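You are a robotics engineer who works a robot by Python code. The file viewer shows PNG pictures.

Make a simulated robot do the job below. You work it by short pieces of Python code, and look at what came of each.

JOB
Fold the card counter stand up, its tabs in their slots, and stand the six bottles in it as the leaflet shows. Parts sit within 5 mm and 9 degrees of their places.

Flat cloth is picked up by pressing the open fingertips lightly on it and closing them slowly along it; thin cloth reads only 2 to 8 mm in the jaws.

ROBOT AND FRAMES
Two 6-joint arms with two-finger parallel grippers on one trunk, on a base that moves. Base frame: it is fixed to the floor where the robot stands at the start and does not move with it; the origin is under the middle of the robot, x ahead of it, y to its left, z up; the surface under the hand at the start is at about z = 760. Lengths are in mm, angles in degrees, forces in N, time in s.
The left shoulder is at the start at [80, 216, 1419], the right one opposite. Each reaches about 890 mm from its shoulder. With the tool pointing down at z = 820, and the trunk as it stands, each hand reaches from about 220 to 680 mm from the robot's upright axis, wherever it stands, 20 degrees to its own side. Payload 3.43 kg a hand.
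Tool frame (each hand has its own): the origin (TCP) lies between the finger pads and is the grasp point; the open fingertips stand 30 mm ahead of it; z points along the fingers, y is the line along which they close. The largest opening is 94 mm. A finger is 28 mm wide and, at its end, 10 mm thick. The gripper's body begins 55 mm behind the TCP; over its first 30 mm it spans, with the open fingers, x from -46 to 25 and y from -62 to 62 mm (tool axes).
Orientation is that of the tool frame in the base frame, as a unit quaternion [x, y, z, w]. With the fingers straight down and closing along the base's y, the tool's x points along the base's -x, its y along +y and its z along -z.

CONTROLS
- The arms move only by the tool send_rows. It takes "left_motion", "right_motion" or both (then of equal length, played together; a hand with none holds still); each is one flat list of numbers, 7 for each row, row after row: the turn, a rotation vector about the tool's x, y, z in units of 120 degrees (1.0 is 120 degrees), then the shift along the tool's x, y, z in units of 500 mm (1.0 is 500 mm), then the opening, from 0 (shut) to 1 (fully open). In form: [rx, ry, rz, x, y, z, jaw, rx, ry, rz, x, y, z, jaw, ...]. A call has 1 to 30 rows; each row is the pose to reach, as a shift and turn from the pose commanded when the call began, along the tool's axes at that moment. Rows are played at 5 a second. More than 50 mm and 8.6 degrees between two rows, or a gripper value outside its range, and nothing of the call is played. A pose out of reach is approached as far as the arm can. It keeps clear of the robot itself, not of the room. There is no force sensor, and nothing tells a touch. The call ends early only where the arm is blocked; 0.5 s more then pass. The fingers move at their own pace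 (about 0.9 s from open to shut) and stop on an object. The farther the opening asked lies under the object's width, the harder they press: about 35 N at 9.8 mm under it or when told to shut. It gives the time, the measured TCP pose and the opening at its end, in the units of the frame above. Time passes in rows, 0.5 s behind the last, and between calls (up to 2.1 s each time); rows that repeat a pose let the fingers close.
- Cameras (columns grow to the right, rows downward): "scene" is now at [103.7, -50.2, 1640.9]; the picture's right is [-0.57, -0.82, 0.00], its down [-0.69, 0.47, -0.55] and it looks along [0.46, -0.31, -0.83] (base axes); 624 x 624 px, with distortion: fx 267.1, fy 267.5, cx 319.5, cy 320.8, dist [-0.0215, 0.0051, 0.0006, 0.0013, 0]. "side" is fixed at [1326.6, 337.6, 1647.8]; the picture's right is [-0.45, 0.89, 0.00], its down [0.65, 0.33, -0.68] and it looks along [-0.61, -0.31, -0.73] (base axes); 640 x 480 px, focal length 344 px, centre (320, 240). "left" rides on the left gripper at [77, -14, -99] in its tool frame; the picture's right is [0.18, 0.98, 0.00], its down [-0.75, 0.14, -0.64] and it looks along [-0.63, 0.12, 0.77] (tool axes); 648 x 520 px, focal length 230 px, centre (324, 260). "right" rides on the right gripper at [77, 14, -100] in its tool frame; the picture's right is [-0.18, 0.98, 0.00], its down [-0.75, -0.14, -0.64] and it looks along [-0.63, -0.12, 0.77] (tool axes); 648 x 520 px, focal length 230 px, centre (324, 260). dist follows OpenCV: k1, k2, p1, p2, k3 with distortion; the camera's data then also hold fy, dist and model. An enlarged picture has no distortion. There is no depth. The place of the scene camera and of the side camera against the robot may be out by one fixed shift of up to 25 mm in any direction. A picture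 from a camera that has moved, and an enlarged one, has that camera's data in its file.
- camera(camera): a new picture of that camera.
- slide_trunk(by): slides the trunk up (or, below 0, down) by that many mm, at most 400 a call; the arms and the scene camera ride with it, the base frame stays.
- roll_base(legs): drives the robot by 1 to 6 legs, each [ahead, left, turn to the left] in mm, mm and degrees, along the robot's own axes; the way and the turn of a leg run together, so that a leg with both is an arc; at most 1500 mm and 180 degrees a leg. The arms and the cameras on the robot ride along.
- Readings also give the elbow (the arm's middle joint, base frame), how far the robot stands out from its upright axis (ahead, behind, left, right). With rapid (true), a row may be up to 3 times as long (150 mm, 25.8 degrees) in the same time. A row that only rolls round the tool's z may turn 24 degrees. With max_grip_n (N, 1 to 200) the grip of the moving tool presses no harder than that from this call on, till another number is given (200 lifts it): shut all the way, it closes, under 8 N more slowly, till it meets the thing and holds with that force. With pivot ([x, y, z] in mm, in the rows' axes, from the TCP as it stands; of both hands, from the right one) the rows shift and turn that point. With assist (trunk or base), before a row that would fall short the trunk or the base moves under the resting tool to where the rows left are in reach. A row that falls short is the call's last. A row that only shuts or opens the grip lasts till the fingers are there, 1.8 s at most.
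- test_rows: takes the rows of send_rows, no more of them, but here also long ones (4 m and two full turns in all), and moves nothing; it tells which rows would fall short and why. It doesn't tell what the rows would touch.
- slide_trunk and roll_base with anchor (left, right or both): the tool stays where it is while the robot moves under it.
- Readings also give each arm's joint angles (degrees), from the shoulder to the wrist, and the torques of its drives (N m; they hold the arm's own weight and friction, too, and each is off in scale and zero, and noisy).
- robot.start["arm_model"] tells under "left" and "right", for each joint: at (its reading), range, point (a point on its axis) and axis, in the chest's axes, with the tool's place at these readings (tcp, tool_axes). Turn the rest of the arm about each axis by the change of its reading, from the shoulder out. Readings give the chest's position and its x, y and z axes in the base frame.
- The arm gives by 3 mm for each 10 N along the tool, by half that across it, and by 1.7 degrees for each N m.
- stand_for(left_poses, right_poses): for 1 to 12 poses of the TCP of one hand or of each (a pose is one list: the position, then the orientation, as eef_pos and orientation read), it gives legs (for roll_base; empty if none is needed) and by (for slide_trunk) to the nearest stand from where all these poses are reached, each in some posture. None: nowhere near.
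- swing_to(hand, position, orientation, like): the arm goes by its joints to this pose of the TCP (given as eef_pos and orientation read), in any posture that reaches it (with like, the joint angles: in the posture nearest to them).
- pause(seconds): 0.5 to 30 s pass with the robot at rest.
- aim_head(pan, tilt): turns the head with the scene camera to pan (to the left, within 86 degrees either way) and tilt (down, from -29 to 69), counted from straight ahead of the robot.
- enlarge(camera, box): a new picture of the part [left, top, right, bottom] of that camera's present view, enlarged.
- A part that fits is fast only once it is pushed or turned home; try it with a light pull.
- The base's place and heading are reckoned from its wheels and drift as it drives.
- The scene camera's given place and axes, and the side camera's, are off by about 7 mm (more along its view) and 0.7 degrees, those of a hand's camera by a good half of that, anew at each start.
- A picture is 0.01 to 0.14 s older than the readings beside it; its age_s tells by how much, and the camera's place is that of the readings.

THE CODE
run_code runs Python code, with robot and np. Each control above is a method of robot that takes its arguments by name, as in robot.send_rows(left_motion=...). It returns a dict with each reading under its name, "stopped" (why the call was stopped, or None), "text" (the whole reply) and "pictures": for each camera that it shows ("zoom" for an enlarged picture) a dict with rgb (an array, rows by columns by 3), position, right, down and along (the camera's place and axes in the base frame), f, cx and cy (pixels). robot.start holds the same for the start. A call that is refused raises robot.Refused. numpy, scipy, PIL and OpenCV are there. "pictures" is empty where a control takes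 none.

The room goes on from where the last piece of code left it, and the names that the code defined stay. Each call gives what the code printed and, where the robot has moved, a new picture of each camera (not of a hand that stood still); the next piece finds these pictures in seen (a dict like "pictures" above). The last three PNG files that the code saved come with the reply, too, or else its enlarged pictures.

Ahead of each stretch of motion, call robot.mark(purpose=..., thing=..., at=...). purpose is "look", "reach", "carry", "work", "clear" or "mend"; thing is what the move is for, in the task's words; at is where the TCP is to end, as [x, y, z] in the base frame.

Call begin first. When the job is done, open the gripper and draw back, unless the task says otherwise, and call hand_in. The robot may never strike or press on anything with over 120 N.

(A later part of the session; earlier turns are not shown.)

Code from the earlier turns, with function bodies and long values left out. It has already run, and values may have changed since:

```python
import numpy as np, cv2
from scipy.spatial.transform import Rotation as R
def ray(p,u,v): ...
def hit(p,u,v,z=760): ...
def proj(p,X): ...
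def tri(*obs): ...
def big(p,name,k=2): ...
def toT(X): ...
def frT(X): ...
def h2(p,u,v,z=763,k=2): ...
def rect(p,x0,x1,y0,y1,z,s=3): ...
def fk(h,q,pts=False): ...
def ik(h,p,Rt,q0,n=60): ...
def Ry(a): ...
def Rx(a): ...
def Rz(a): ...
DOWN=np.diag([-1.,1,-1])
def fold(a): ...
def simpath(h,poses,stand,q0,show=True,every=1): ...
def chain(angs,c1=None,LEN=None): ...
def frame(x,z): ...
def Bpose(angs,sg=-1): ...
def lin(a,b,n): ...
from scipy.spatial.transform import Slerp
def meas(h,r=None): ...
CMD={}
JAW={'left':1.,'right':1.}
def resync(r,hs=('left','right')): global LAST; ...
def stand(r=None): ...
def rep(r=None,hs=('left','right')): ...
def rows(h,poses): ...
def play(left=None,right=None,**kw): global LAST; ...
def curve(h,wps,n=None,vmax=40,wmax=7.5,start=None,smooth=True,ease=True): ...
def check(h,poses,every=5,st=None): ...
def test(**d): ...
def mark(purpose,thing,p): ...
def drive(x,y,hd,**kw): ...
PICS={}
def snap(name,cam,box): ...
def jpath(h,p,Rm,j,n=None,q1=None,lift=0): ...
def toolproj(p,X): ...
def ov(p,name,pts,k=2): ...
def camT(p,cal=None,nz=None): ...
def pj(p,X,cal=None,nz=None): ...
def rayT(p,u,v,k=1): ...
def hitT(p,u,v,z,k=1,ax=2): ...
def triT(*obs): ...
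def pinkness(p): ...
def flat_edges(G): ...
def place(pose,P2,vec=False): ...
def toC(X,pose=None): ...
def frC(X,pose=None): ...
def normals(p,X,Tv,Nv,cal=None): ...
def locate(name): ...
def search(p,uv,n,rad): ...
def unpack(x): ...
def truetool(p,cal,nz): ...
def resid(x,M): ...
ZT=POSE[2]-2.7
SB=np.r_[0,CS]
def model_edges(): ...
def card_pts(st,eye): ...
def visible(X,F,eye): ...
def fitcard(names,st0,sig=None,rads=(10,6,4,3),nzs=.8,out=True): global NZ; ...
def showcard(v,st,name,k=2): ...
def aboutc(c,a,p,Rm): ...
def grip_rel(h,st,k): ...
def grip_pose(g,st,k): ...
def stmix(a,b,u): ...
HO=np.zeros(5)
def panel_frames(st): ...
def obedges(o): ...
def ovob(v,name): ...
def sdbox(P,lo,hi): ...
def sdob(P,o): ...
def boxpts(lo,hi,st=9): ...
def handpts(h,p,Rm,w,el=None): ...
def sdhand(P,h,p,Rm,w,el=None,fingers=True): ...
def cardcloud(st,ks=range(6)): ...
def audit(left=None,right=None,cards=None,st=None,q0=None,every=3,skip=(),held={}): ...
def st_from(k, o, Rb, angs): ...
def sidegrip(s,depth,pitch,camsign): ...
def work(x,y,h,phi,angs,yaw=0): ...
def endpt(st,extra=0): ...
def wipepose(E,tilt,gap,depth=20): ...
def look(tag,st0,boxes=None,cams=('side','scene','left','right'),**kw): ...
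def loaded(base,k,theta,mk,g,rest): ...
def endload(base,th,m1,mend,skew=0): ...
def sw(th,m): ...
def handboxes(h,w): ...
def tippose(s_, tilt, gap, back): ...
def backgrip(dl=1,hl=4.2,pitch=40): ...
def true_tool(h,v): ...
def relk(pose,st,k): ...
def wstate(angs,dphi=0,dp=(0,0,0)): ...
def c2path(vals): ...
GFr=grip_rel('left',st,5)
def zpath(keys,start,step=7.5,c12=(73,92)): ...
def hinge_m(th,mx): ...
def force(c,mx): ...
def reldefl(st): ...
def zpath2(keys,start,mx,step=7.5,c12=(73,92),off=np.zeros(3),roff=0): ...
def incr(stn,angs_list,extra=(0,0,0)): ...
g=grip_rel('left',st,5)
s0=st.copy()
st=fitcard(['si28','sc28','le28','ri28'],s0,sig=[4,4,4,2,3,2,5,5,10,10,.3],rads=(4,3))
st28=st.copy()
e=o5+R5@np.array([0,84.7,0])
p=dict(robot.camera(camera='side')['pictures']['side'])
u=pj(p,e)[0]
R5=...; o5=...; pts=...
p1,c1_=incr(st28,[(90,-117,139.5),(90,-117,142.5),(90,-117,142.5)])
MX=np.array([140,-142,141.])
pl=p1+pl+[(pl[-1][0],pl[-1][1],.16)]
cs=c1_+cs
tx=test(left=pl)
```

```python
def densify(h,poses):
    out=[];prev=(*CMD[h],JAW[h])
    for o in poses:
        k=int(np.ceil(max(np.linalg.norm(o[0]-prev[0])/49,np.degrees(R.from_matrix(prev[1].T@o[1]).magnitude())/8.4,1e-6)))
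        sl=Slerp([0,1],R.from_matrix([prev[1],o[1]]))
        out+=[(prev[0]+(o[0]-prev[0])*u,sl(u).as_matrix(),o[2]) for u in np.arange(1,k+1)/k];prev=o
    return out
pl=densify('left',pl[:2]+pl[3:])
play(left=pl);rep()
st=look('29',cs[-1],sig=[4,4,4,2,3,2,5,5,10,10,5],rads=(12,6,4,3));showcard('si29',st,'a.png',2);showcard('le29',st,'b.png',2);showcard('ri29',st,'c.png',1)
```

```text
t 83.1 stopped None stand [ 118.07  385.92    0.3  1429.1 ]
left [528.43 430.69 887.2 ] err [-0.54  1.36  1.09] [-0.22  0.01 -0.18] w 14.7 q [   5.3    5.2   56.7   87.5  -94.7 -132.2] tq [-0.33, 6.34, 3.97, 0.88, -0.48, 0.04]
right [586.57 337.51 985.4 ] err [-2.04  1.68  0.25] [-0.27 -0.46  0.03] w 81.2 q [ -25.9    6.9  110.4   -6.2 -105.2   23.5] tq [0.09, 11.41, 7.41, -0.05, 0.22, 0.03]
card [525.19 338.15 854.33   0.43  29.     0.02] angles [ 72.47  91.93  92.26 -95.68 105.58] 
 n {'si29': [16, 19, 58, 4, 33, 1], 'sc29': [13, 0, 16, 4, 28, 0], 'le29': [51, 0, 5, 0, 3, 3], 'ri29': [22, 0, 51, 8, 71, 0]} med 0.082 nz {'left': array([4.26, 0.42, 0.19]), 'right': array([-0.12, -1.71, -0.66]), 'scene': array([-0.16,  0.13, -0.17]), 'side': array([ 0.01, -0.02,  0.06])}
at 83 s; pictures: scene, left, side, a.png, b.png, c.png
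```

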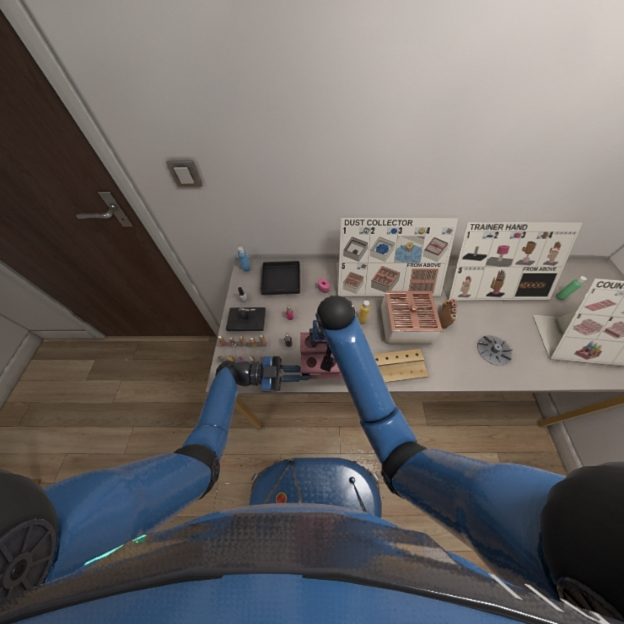

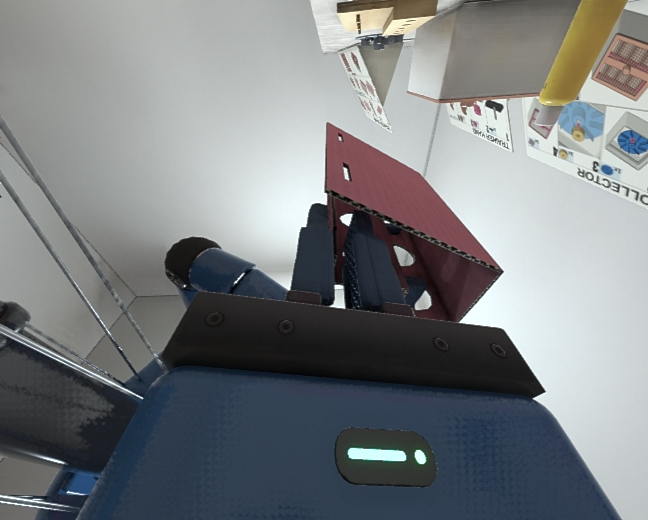

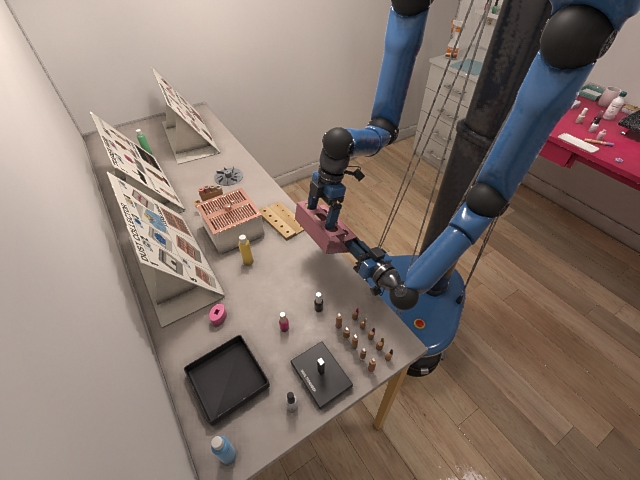

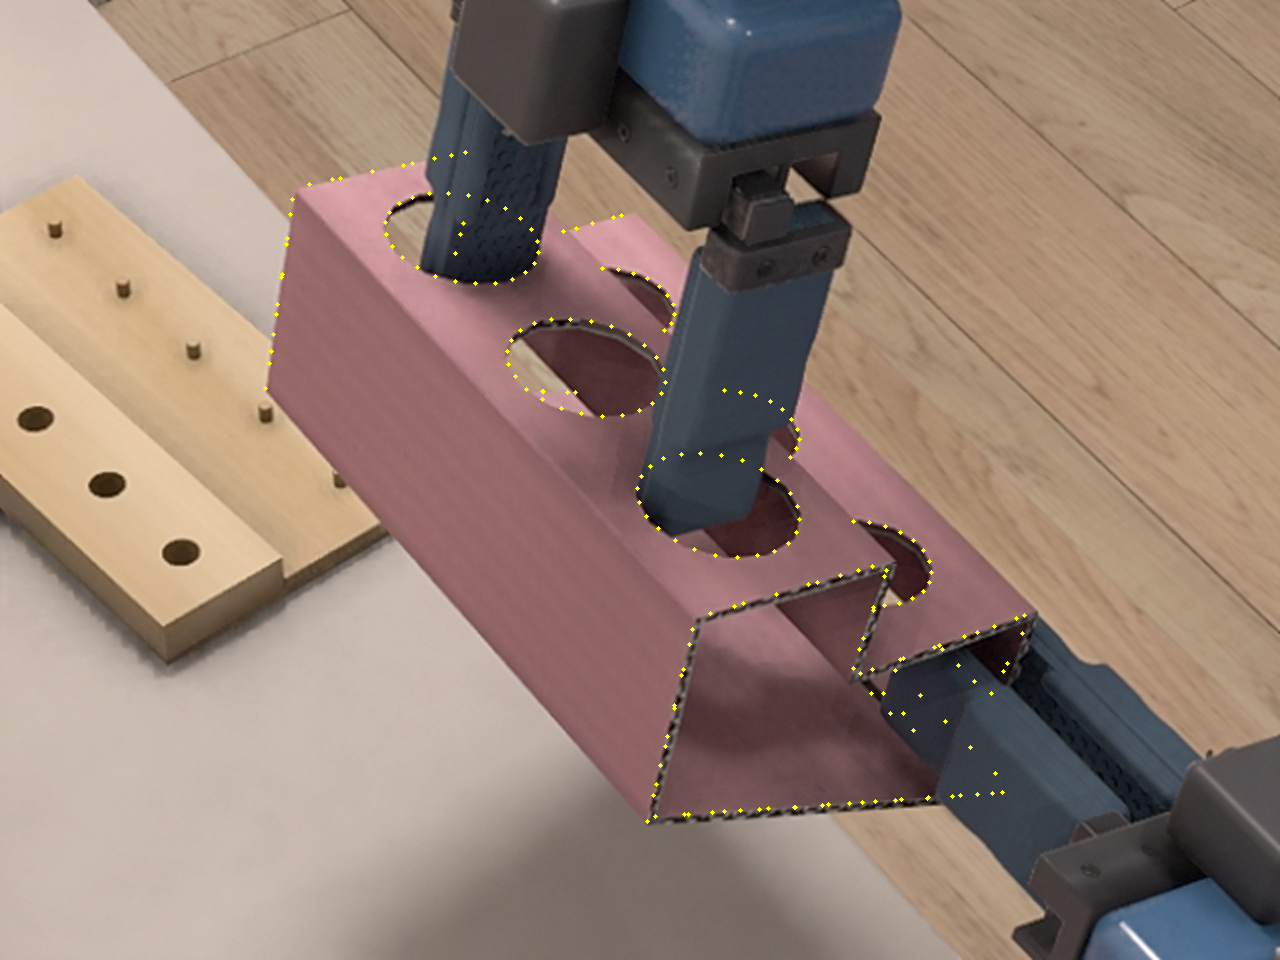

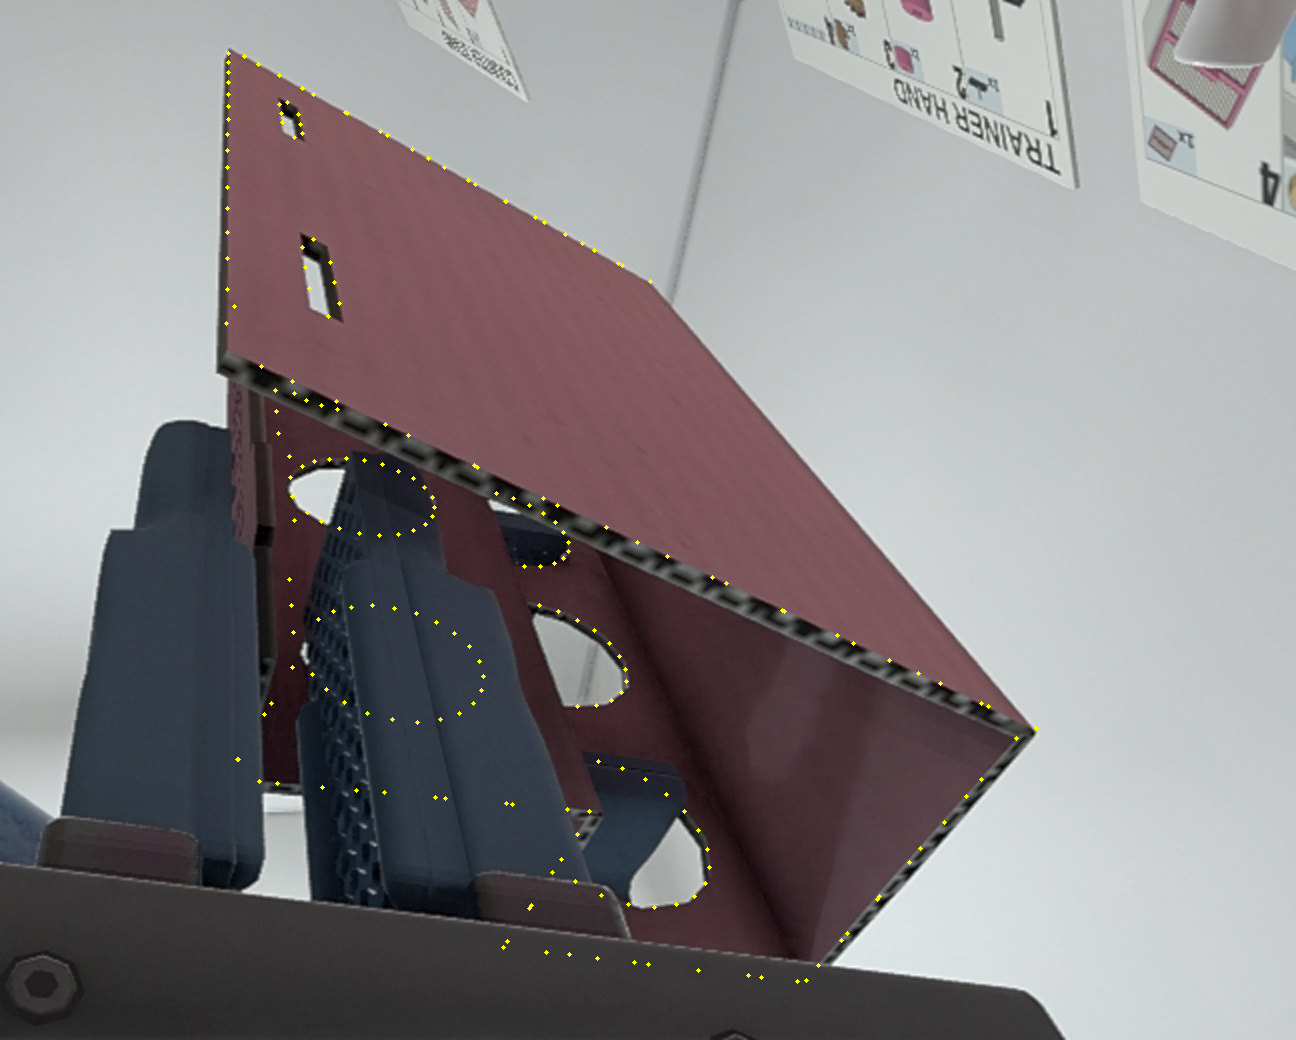

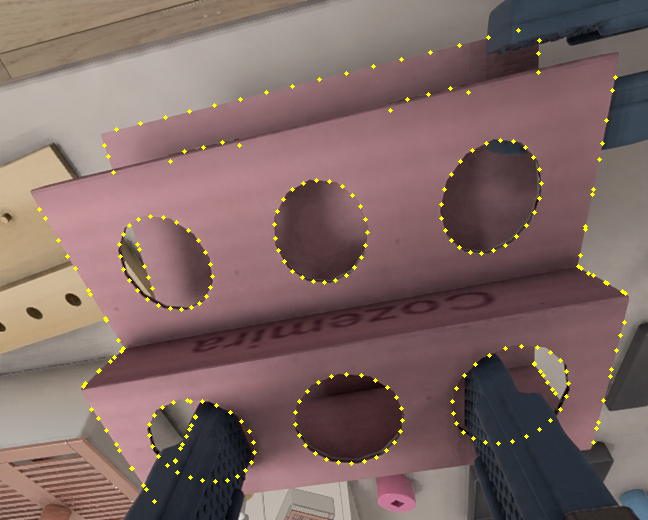

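```python
def hitplane(p,u,v,k,o,n):
    a,d=rayT(p,u,v,k);return a+d*((o-a)@n)/(d@n)
def edge_angle(v,st,uv0,uv1,k,kk=4):
    o,Rb=panel_frames(st)[kk];e=o+Rb@np.array([0,84.7,0]);A=hitplane(PICS[v],*uv0,k,e,Rb[:,1]);B=hitplane(PICS[v],*uv1,k,e,Rb[:,1]);d=Rb.T@(B-A)
    return np.degrees(np.arctan2(d[2],d[0])),np.linalg.norm(d),Rb.T@(A-e)
print(edge_angle('si29',st,(1032,617),(1015,683),2))
s0=st.copy();s0[10]=90
st29=fitcard(['si29','sc29','le29','ri29'],s0,sig=[4,4,4,2,3,2,5,5,10,10,.3],rads=(4,3))
GRc=relk(CMD['right'],st29,2);GRt=relk(true_tool('right','ri29'),st29,2);print(GRc[0],GRt[0])
BASE=np.array([560,335,ZT+1.35]);YAW=.3
def tstate(angs,lift=0,dx=0):
    return np.r_[BASE+[dx,0,lift],YAW,0,0,angs]
a29=st29[6:].copy();land=tstate(a29,lift=14)
for c1 in(72.5,84,87,90):
    s_=tstate([c1,*a29[1:]]);print(c1,'tab tip rel slot',endpt(s_,3)-(BASE+[14.05,0,0]))
GRu=(GRt[0],GRc[1])
pr_end=grip_pose(GRu,land,2)
tilt=35;RPr=Rz(YAW)@Rx(-tilt)@DOWN;print(RPr)
nom=tstate([90,90,90,-90,90]);o5,R5=panel_frames(nom)[5]
Cp=o5+np.array([3,73,1.35]);Lp=Cp-30*RPr[:,2]+RPr[:,1]*-9*np.sign(RPr[2,1])*-1;print(Cp,Lp)
p0,R0=CMD['left'];Lpre=Lp+[-22,42,40]
pl=curve('left',[(p0+[0,38,4],R0,.16)],vmax=18,ease=False)
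sl=Slerp([0,1],R.from_matrix([R0,RPr]));print(np.degrees(R.from_matrix(R0.T@RPr).magnitude()))
pl+=curve('left',[(p0+[0,70,22],sl(.35).as_matrix(),.1),(Lpre+[-8,15,25],sl(.75).as_matrix(),.03),(Lpre,RPr,.03)],start=pl[-1],wmax=8.3)
n=len(pl);pr=[(*CMD['right'],0)]*5+curve('right',[(*pr_end,0)],n=n-8)
cs=[st_from(2,p-Rm@GRu[1].T@GRu[0],Rm@GRu[1].T,a29) for p,Rm,_ in pr]
audit(pl,pr,cs,every=2,held={'right':81});print(test(left=pl),test(right=pr))
```

```text
(np.float64(88.64625184105225), np.float64(21.127664475554496), array([53.08, -0.  ,  0.73]))
card [525.28 338.29 854.48   0.43  29.01   0.03] angles [ 72.47  92.05  92.15 -95.77  90.  ] 
 n {'si29': [15, 19, 58, 4, 33, 0], 'sc29': [13, 0, 16, 4, 28, 0], 'le29': [56, 0, 6, 0, 4, 0], 'ri29': [22, 0, 51, 8, 70, 0]} med 0.122 nz {'left': array([3.67, 0.44, 0.17]), 'right': array([-0.08, -1.48, -0.57]), 'scene': array([-0.13,  0.15, -0.19]), 'side': array([ 0.  , -0.02,  0.06])}
[ 27.02  -2.9  -19.96] [ 29.22  -2.93 -20.13]
72.5 tab tip rel slot [ 6.    0.1  30.44]
84 tab tip rel slot [1.96 0.08 9.62]
87 tab tip rel slot [1.6  0.08 4.09]
90 tab tip rel slot [ 1.53  0.08 -1.45]
[[-1.   -0.    0.  ]
 [-0.01  0.82 -0.57]
 [ 0.   -0.57 -0.82]]
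[576.8  408.07 789.61] [576.75 417.91 819.35]
113.68682178718765
 0 | l q[7, 6, 56, 86, -96, -133] e0 table 21 card 5:4,0:8 | r q[-25, 7, 110, -6, -105, 23] e0 blackcap 169 card 2:-6,3:9 | hh 65 c-table 94
 2 | l q[12, 6, 56, 84, -100, -133] e0 table 24 card 5:14,0:17 | r q[-25, 7, 110, -6, -105, 23] e0 blackcap 169 card 2:-6,3:9 | hh 77 c-table 94
 4 | l q[15, 1, 67, 82, -97, -118] e0 table 42 card 5:26,4:27 | r q[-25, 7, 110, -6, -105, 23] e0 blackcap 169 card 2:-6,3:9 | hh 84 c-table 94
 6 | l q[17, -3, 78, 78, -94, -100] e0 table 64 card 4:39,5:39 | r q[-24, 10, 103, -4, -105, 22] e0 blackcap 151 card 2:-6,3:9 | hh 92 c-table 81
 8 | l q[17, -7, 86, 72, -90, -83] e0 table 88 card 5:50,4:50 | r q[-22, 14, 93, -1, -105, 21] e0 blackcap 129 card 2:-6,3:9 | hh 100 c-table 65
10 | l q[14, -8, 92, 65, -86, -66] e0 nails 103 card 4:52,5:52 | r q[-20, 19, 82, 1, -103, 20] e0 blackcap 110 card 2:-6,3:9 | hh 102 c-table 49
12 | l q[9, -8, 95, 56, -82, -48] e0 table 102 card 5:49,4:49 | r q[-18, 25, 69, 2, -101, 19] e0 blackcap 96 card 2:-6,3:9 | hh 103 c-table 35
14 | l q[4, -6, 95, 48, -82, -30] e0 table 91 card 4:45,5:45 | r q[-17, 33, 51, 4, -96, 17] e0 table 80 card 2:-6,3:9 | hh 106 c-table 22
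16 | l q[0, -4, 94, 41, -84, -13] e0 table 80 card 4:40,5:40 | r q[-17, 40, 35, 5, -90, 16] e0 table 67 card 2:-6,3:9 | hh 107 c-table 15
18 | l q[-4, 0, 90, 36, -87, 1] e0 table 69 card 4:26,5:26 | r q[-17, 40, 35, 5, -90, 16] e0 table 67 card 2:-6,3:9 | hh 100 c-table 15
19 | l q[-4, 1, 89, 35, -87, 3] e0 table 67 card 4:24,5:24 | r q[-17, 40, 35, 5, -90, 16] e0 table 67 card 2:-6,3:9 | hh 99 c-table 15
every row is in reach every row is in reach
at 83 s; pictures: scene, side
```

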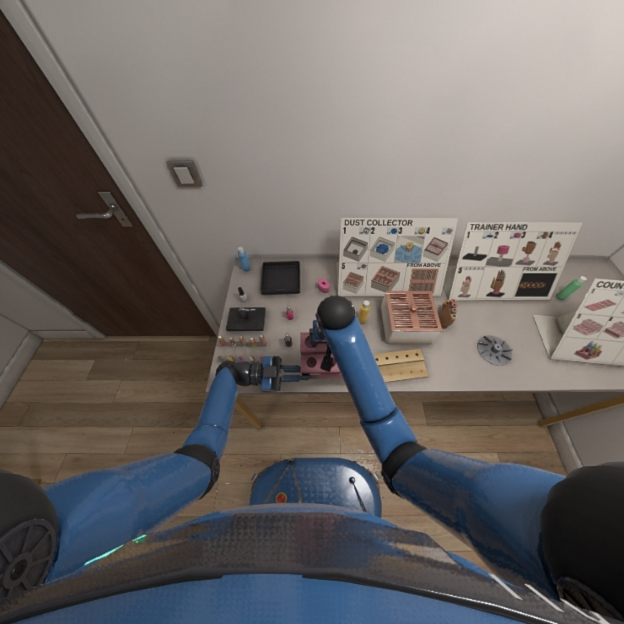

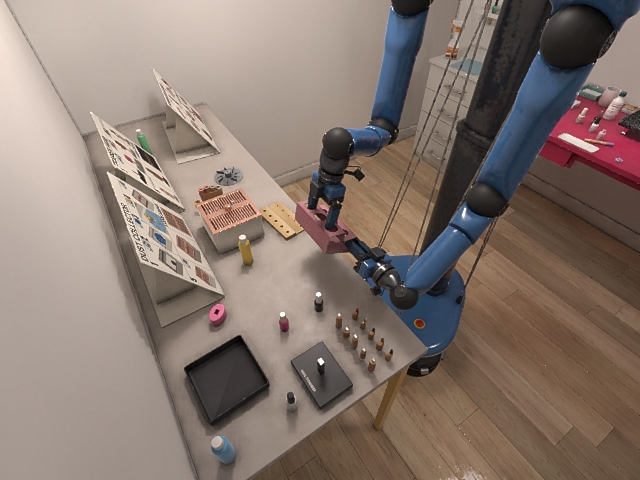

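```python
BASE[0]=548;a29[4]=89;land=tstate(a29,lift=10);GRu=GRc
pr_end=grip_pose(GRu,land,2)
nom=tstate([90,90,90,-90,90]);o5,R5=panel_frames(nom)[5]
Cp=o5+np.array([3,73,1.35]);low=RPr[:,1]*-np.sign(RPr[2,1]);Lp=Cp-30*RPr[:,2]-low*10
Lpre=Lp+[-18,36,36]
pl=curve('left',[(p0+[0,38,4],R0,.16)],vmax=18,ease=False)
pl+=curve('left',[(p0+[0,66,22],sl(.35).as_matrix(),.1),(Lpre+[-6,14,22],sl(.75).as_matrix(),.03),(Lpre,RPr,.03)],start=pl[-1],wmax=8.3)
n=len(pl);pr=[(*CMD['right'],0)]*5+curve('right',[(*pr_end,0)],n=n-6)
cs=[st_from(2,p-Rm@GRu[1].T@GRu[0],Rm@GRu[1].T,a29) for p,Rm,_ in pr]
audit(pl,pr,cs,every=6,held={'right':81})
mark('carry','card counter stand',pr_end[0])
play(left=pl,right=pr);rep()
st=look('30',land,sig=[4,4,4,2,3,2,5,5,5,5,5],rads=(12,6,4,3));showcard('si30',st,'a.png',1);showcard('le30',st,'b.png',2);showcard('ri30',st,'c.png',1)
```

```text
0 | l q[7, 6, 56, 86, -96, -133] e0 table 21 card 5:5,0:7 | r q[-25, 7, 110, -6, -105, 23] e0 blackcap 169 card 2:-6,3:11 | hh 65 c-table 94
 6 | l q[16, -4, 78, 78, -93, -100] e0 table 64 card 5:35,4:35 | r q[-24, 9, 104, -4, -105, 23] e0 blackcap 154 card 2:-6,3:11 | hh 89 c-table 82
12 | l q[8, -9, 94, 57, -81, -48] e0 table 98 card 4:34,5:34 | r q[-20, 20, 78, 2, -102, 20] e0 blackcap 105 card 2:-6,3:11 | hh 92 c-table 41
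18 | l q[-5, -1, 90, 36, -85, 1] e0 table 65 card 4:20,5:20 | r q[-17, 37, 39, 5, -92, 17] e0 table 62 card 2:-6,3:11 | hh 93 c-table 11
19 | l q[-5, 0, 89, 35, -86, 4] e0 table 63 card 4:18,5:18 | r q[-17, 37, 39, 5, -92, 17] e0 table 62 card 2:-6,3:11 | hh 92 c-table 11
t 87.4 stopped None stand [ 118.22  385.67    0.3  1429.1 ]
left [543.06 452.54 856.4 ] err [-3.69 -0.54  0.48] [-0.26  0.13 -0.02] w 4.0 q [ -5.5  -1.   90.3  35.2 -86.4   4.2] tq [-0.43, 5.83, 4.15, 0.58, -0.16, -0.06]
right [666.93 333.08 856.8 ] err [0.19 0.36 1.07] [-0.2  -0.21  0.29] w 81.2 q [-17.   36.8  40.5   4.3 -92.5  16.5] tq [0.23, 18.59, 7.2, 0.03, -0.48, 0.03]
card [550.8  332.61 767.4    0.55   2.07   0.04] angles [ 72.37  89.77  92.37 -95.58  94.33] 
 n {'si30': [35, 0, 13, 6, 30, 4], 'sc30': [44, 0, 29, 5, 44, 7], 'le30': [42, 0, 44, 7, 55, 10], 'ri30': [30, 5, 53, 13, 47, 0]} med 0.097 nz {'left': array([ 0.29,  1.82, -2.5 ]), 'right': array([-0.06, -0.24,  0.19]), 'scene': array([-0.06,  0.02, -0.12]), 'side': array([-0.03, -0.  ,  0.04])}
at 87 s; pictures: scene, right, left, side, a.png, b.png, c.png
```

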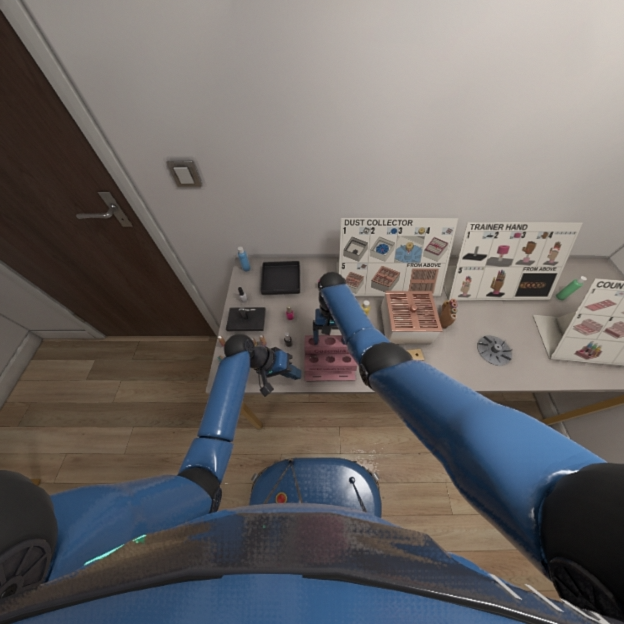

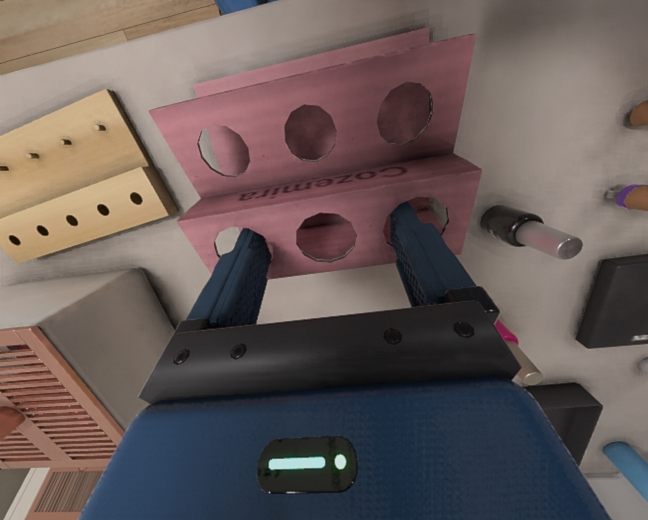

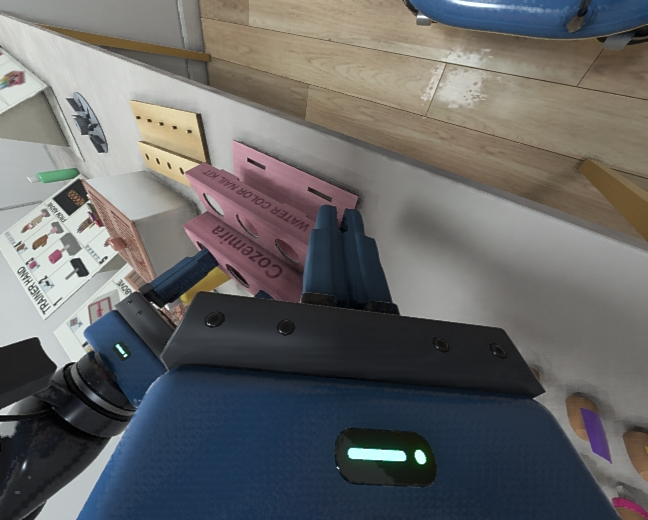

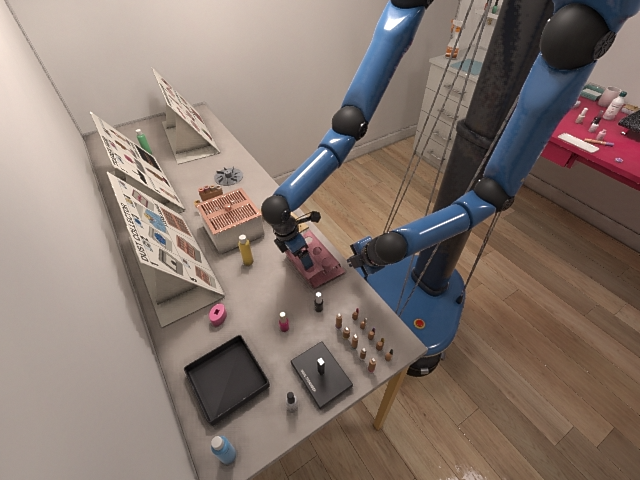

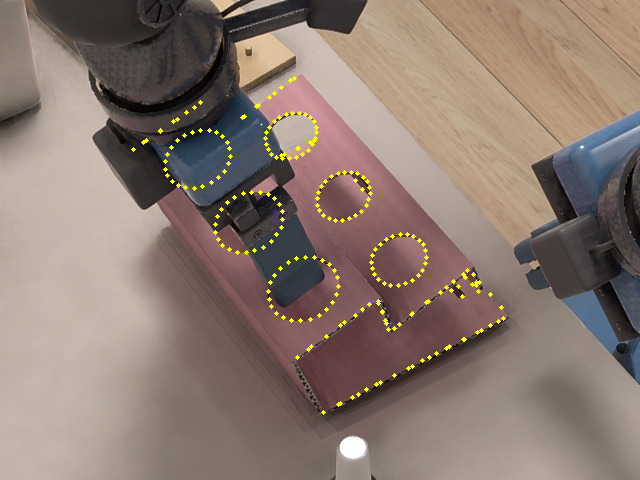

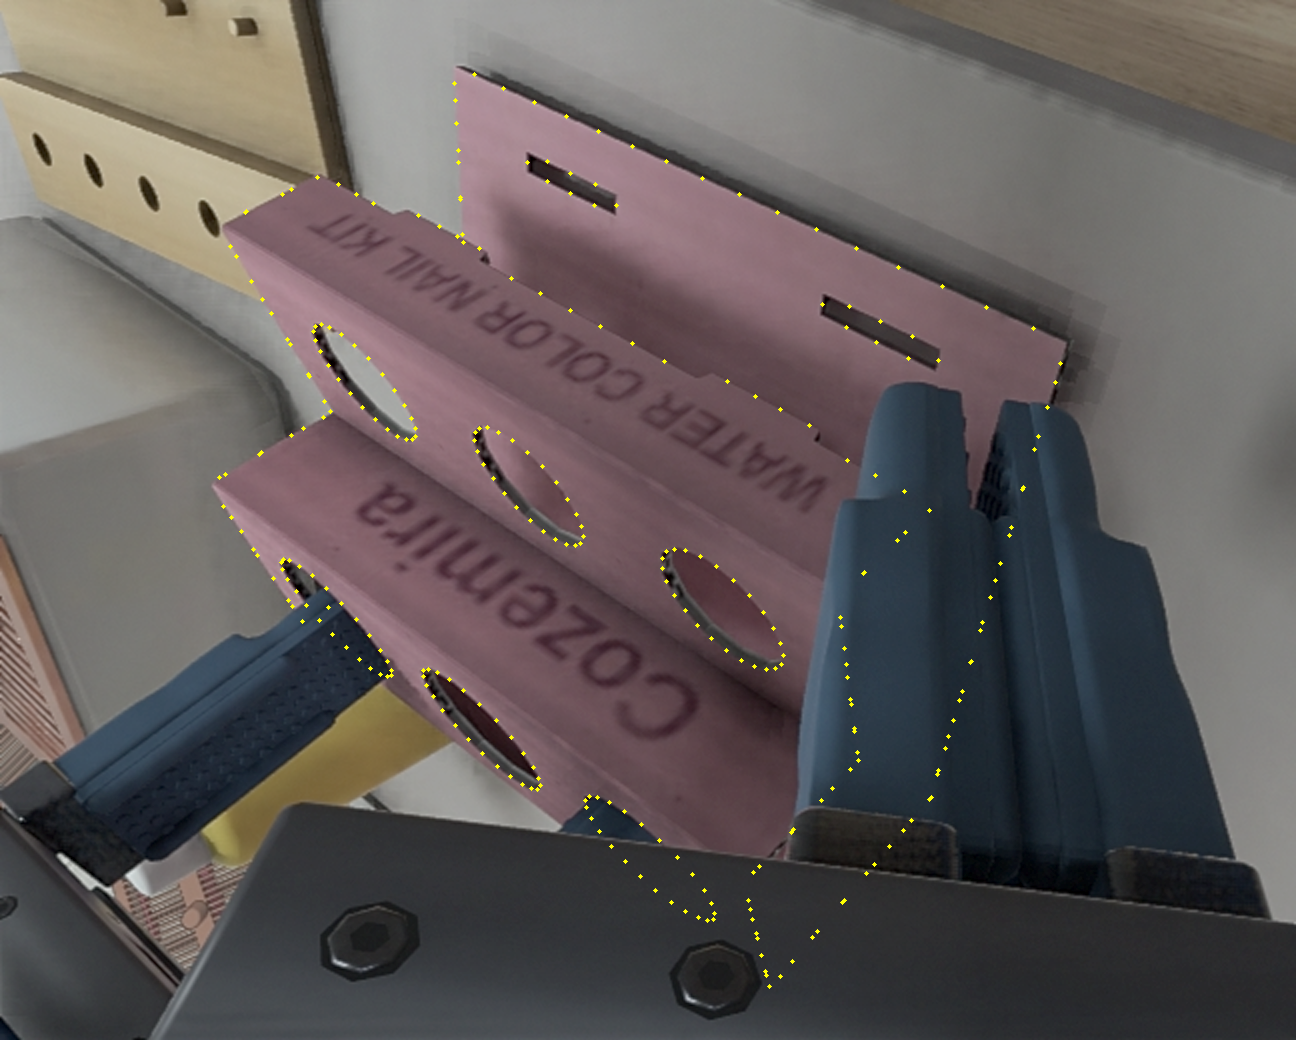

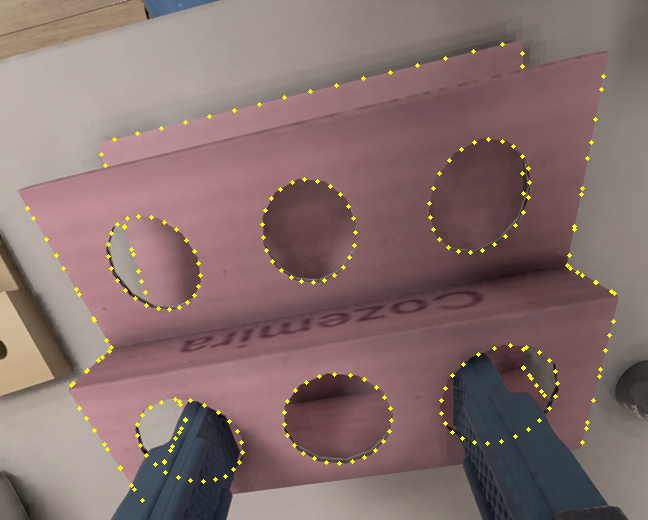

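```python
print(CMD, JAW)
print(st)
print(rep())
```

```text
{'left': (array([546.75, 453.09, 855.92]), array([[-1.  , -0.  ,  0.  ],
       [-0.01,  0.82, -0.57],
       [ 0.  , -0.57, -0.82]])), 'right': (array([666.74, 332.73, 855.73]), array([[-0.96, -0.  , -0.28],
       [-0.  ,  1.  , -0.  ],
       [ 0.28,  0.  , -0.96]]))} {'left': np.float64(0.03), 'right': np.float64(0.0)}
[550.8  332.61 767.4    0.55   2.07   0.04  72.37  89.77  92.37 -95.58  94.33]
t 87.4 stopped None stand [ 118.22  385.67    0.3  1429.1 ]
left [543.06 452.54 856.4 ] err [-3.69 -0.54  0.48] [-0.26  0.13 -0.02] w 4.0 q [ -5.5  -1.   90.3  35.2 -86.4   4.2] tq [-0.43, 5.83, 4.15, 0.58, -0.16, -0.06]
right [666.93 333.08 856.8 ] err [0.19 0.36 1.07] [-0.2  -0.21  0.29] w 81.2 q [-17.   36.8  40.5   4.3 -92.5  16.5] tq [0.23, 18.59, 7.2, 0.03, -0.48, 0.03]
None
at 87 s; pictures: none, as the robot has not moved
```

```python
st=look('A0',st)
print(st)
for n in ['leA0','siA0','scA0','riA0']:
    print(n, n in PICS)
showcard('leA0',st,'a.png',1)
showcard('siA0',st,'b.png',1)
showcard('scA0',st,'c.png',1)
print(GRc, GRu, HO, SB, BASE, YAW)
```

```text
card [550.81 332.65 767.4    0.55   2.07   0.05] angles [ 72.35  89.8   92.32 -95.6   94.2 ] 
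 n {'siA0': [35, 0, 15, 6, 30, 4], 'scA0': [44, 0, 29, 5, 43, 7], 'leA0': [42, 0, 43, 7, 57, 11], 'riA0': [30, 5, 51, 12, 48, 0]} med 0.085 nz {'left': array([ 0.45,  2.03, -2.47]), 'right': array([ 0.  , -0.21,  0.21]), 'scene': array([-0.06, -0.04, -0.24]), 'side': array([-0.04, -0.  ,  0.04])}
[550.81 332.65 767.4    0.55   2.07   0.05  72.35  89.8   92.32 -95.6   94.2 ]
leA0 True
siA0 True
scA0 True
riA0 True
(array([ 27.02,  -2.9 , -19.96]), array([[ 1.  , -0.  ,  0.01],
       [ 0.  ,  1.  ,  0.  ],
       [-0.01, -0.  ,  1.  ]])) (array([ 27.02,  -2.9 , -19.96]), array([[ 1.  , -0.  ,  0.01],
       [ 0.  ,  1.  ,  0.  ],
       [-0.01, -0.  ,  1.  ]])) [0. 0. 0. 0. 0.] [  0.  121.4 181.3 235.1 268.9 322.7 346.9] [548.   335.   762.16] 0.3
at 87 s; pictures: a.png, b.png, c.png
```

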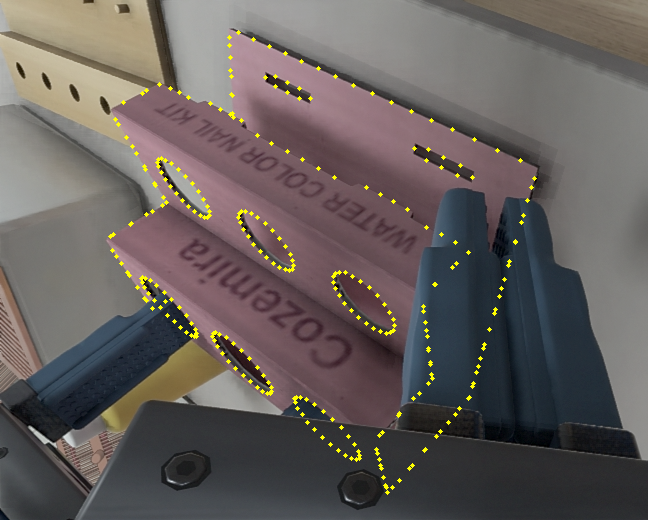

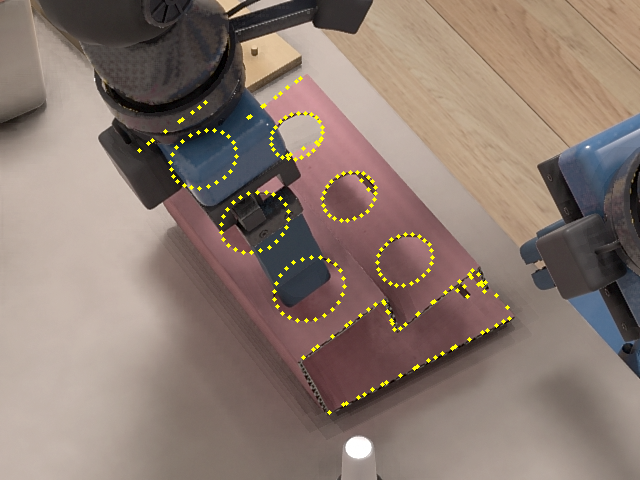

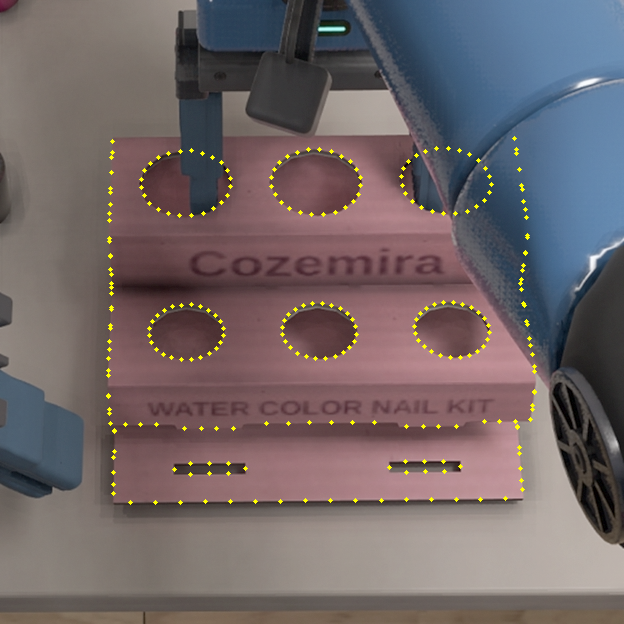

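```python
GRc=relk(CMD['right'],st,2);print(GRc)
BASE=np.array([549.,333.,762.16]);YAW=0.5
for angs in ([72.35,89.8,92.3,-95.6,94.2],[80,89.8,92.3,-95.6,94.2],[84,89.8,92.3,-95.6,94.2],[87,89.8,92.3,-95.6,94.2],[90,89.8,92.3,-95.6,94.2],[90,89.8,92.3,-95.6,90],[90,90,90,-90,90]):
    s=tstate(angs);print(angs,Rz(-YAW)@(endpt(s,3)-BASE)-[14.05,0,0],Rz(-YAW)@(endpt(s,0)-BASE)-[14.05,0,0],grip_pose(GRc,s,2)[0])
print(Lp,Cp,RPr)
p=snap('leZ','left',[150,20,560,300]);
```

```text
(array([ 27.8 ,  -0.96, -19.41]), array([[ 1.  , -0.01,  0.  ],
       [ 0.01,  1.  ,  0.  ],
       [-0.  , -0.  ,  1.  ]]))
[72.35, 89.8, 92.3, -95.6, 94.2] [ 7.13  0.   34.4 ] [ 8.01  0.   37.27] [668.06 333.07 846.23]
[80, 89.8, 92.3, -95.6, 94.2] [ 3.45 -0.   20.75] [ 3.93 -0.   23.72] [656.89 332.98 845.17]
[84, 89.8, 92.3, -95.6, 94.2] [ 2.25 -0.   13.46] [ 2.53 -0.   16.44] [651.13 332.93 844.03]
[87, 89.8, 92.3, -95.6, 94.2] [ 1.69 -0.    7.94] [ 1.81 -0.   10.94] [646.87 332.89 842.91]
[90, 89.8, 92.3, -95.6, 94.2] [1.42 0.   2.4 ] [1.38 0.   5.4 ] [642.68 332.85 841.57]
[90, 89.8, 92.3, -95.6, 90] [-0.57  0.    2.45] [-0.39  0.    5.44] [642.68 332.85 841.57]
[90, 90, 90, -90, 90] [-0.25 -0.   -1.1 ] [-0.25 -0.    1.9 ] [642.61 332.85 841.47]
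[564.75 417.09 819.92] [564.8  408.07 789.61] [[-1.   -0.    0.  ]
 [-0.01  0.82 -0.57]
 [ 0.   -0.57 -0.82]]
at 87 s; pictures: 362_zoom.png
```

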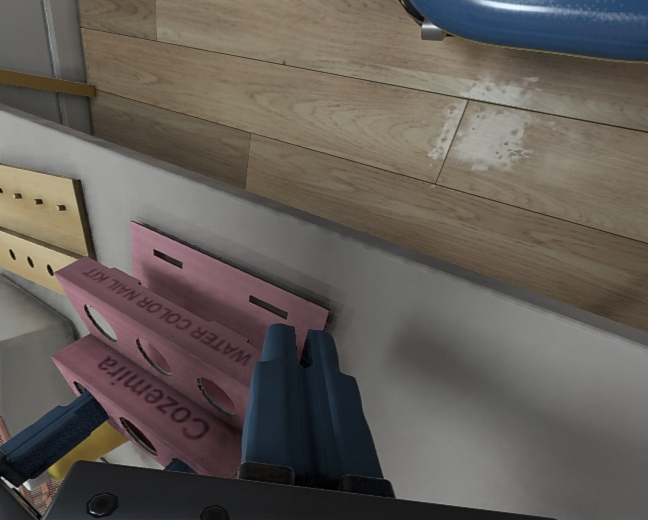

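```python
A=[89.8,92.3,-95.6,94.2]
cards=[];Rr=[]
for c1,lift in [(73.5,6),(75.5,2.5),(78,0),(81,-.8),(84,-1),(86.5,-1),(88,-1),(89,-1)]:
    s=tstate([c1]+A,lift);cards.append(s);p,Rm=grip_pose(GRc,s,2);Rr.append((p,Rm,0.))
    print(p,np.degrees(np.arcsin(Rm[0,2])))
Lp=np.array([564.75+1,417.09-2,819.92]);
Lh=Lp+[0,10,16]
Ll=curve('left',[(Lh,RPr,.03)],n=len(Rr))
print(test(left=Ll,right=Rr)[:200])
audit(Ll,Rr,cards,every=1,held={'right':81})
```

```text
[666.37 333.06 852.17] -16.910955114329308
[663.44 333.03 848.48] -14.911032621950485
[659.79 333.   845.59] -12.41112864423706
[655.44 332.96 844.13] -9.411243120381622
[651.13 332.93 843.03] -6.411357386014556
[647.58 332.9  842.11] -3.911452898331935
[645.47 332.88 841.48] -2.4115104933915568
[644.07 332.86 841.04] -1.4115490579189438
every row is in reach
 0 | l q[-6, 0, 89, 35, -86, 4] e0 table 62 card 5:17,4:17 | r q[-17, 39, 35, 5, -90, 16] e0 table 59 card 2:-4,3:10 | hh 90 c-table 7
 1 | l q[-6, 0, 88, 35, -85, 4] e0 table 59 card 5:14,4:14 | r q[-17, 36, 40, 4, -91, 17] e0 table 55 card 2:-4,3:10 | hh 82 c-table 4
 2 | l q[-7, 1, 86, 35, -84, 4] e0 table 56 card 5:12,4:12 | r q[-18, 33, 46, 4, -91, 17] e0 table 52 card 2:-4,3:10 | hh 76 c-table 1
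 3 | l q[-8, 2, 85, 35, -83, 4] e0 table 53 card 4:11,5:11 | r q[-18, 29, 53, 3, -90, 18] e0 table 51 card 2:-4,3:10 | hh 70 c-table 1
 4 | l q[-8, 2, 84, 35, -82, 4] e0 table 50 card 4:11,5:11 | r q[-19, 26, 58, 2, -90, 19] e0 table 51 card 2:-4,3:10 | hh 63 c-table 0
 5 | l q[-9, 3, 83, 35, -81, 5] e0 table 47 card 5:10,4:10 | r q[-19, 23, 62, 1, -89, 19] e0 table 50 card 2:-4,3:10 | hh 53 c-table 0
 6 | l q[-9, 3, 82, 35, -81, 5] e0 table 44 card 4:10,5:10 | r q[-19, 22, 64, 1, -88, 19] e0 table 50 card 2:-4,3:10 | hh 47 c-table 0
 7 | l q[-9, 4, 81, 35, -80, 5] e0 table 43 card 4:10,5:10 | r q[-20, 21, 65, 1, -87, 20] e0 table 50 card 2:-4,3:10 | hh 43 c-table 0
at 87 s; pictures: scene, side
```

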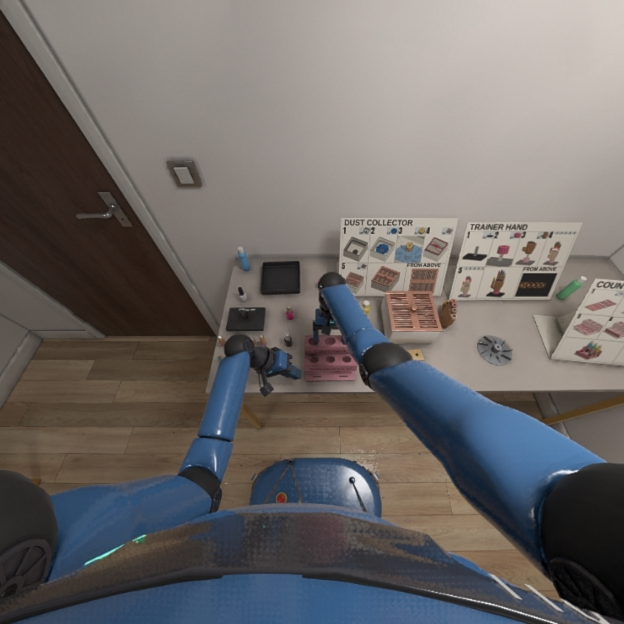

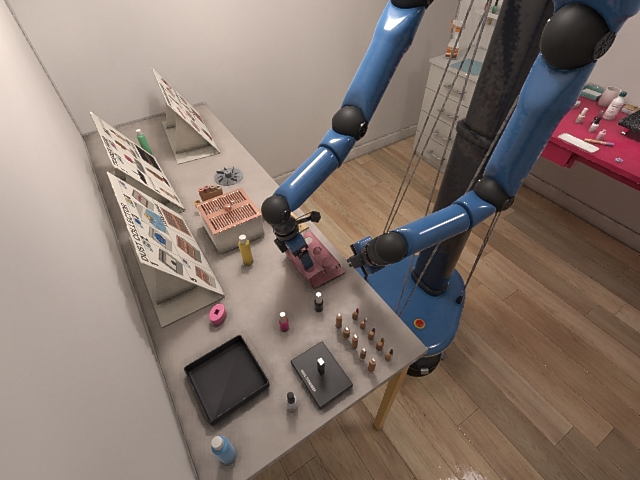

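```python
mark('work','card counter stand',Rr[-1][0])
play(left=Ll,right=Rr);rep()
st=look('A1',cards[-1],sig=[6,6,1.5,3,1,.5,10,10,5,5,5])
print('tab',Rz(-st[3])@(endpt(st,3)-st[:3])-[14.05,0,0])
showcard('leA1',st,'a.png',1.5)
showcard('siA1',st,'b.png',1.5)
showcard('scA1',st,'c.png',1.5)
```

```text
t 89.2 stopped None stand [ 117.91  385.6     0.3  1429.2 ]
left [563.81 424.61 837.1 ] err [-1.94 -0.48  1.18] [-0.29 -0.14 -0.05] w 4.0 q [ -9.5   3.4  81.7  35.3 -80.6   4.9] tq [0.23, 6.45, 4.58, 0.58, -0.03, -0.06]
right [644.48 334.94 844.  ] err [0.41 2.08 2.96] [-0.14 -0.25  0.25] w 81.2 q [-19.7  20.8  66.1   0.2 -88.   19.7] tq [-0.99, 14.54, 6.11, 0.24, -0.1, 0.06]
card [547.2  333.8  761.52   0.39  -0.03   0.07] angles [ 87.3   91.46  92.26 -95.65  93.23] 
 n {'siA1': [36, 21, 20, 5, 9, 2], 'scA1': [33, 0, 17, 4, 6, 8], 'leA1': [46, 0, 32, 7, 39, 10], 'riA1': [40, 5, 51, 13, 41, 0]} med 0.126 nz {'left': array([ 1.76,  1.54, -2.36]), 'right': array([-0.07, -0.68, -0.1 ]), 'scene': array([-0.13, -0.03, -0.13]), 'side': array([-0.01,  0.01,  0.05])}
tab [ 2.7  -0.01  4.35]
at 89 s; pictures: scene, right, left, side, a.png, b.png, c.png
```

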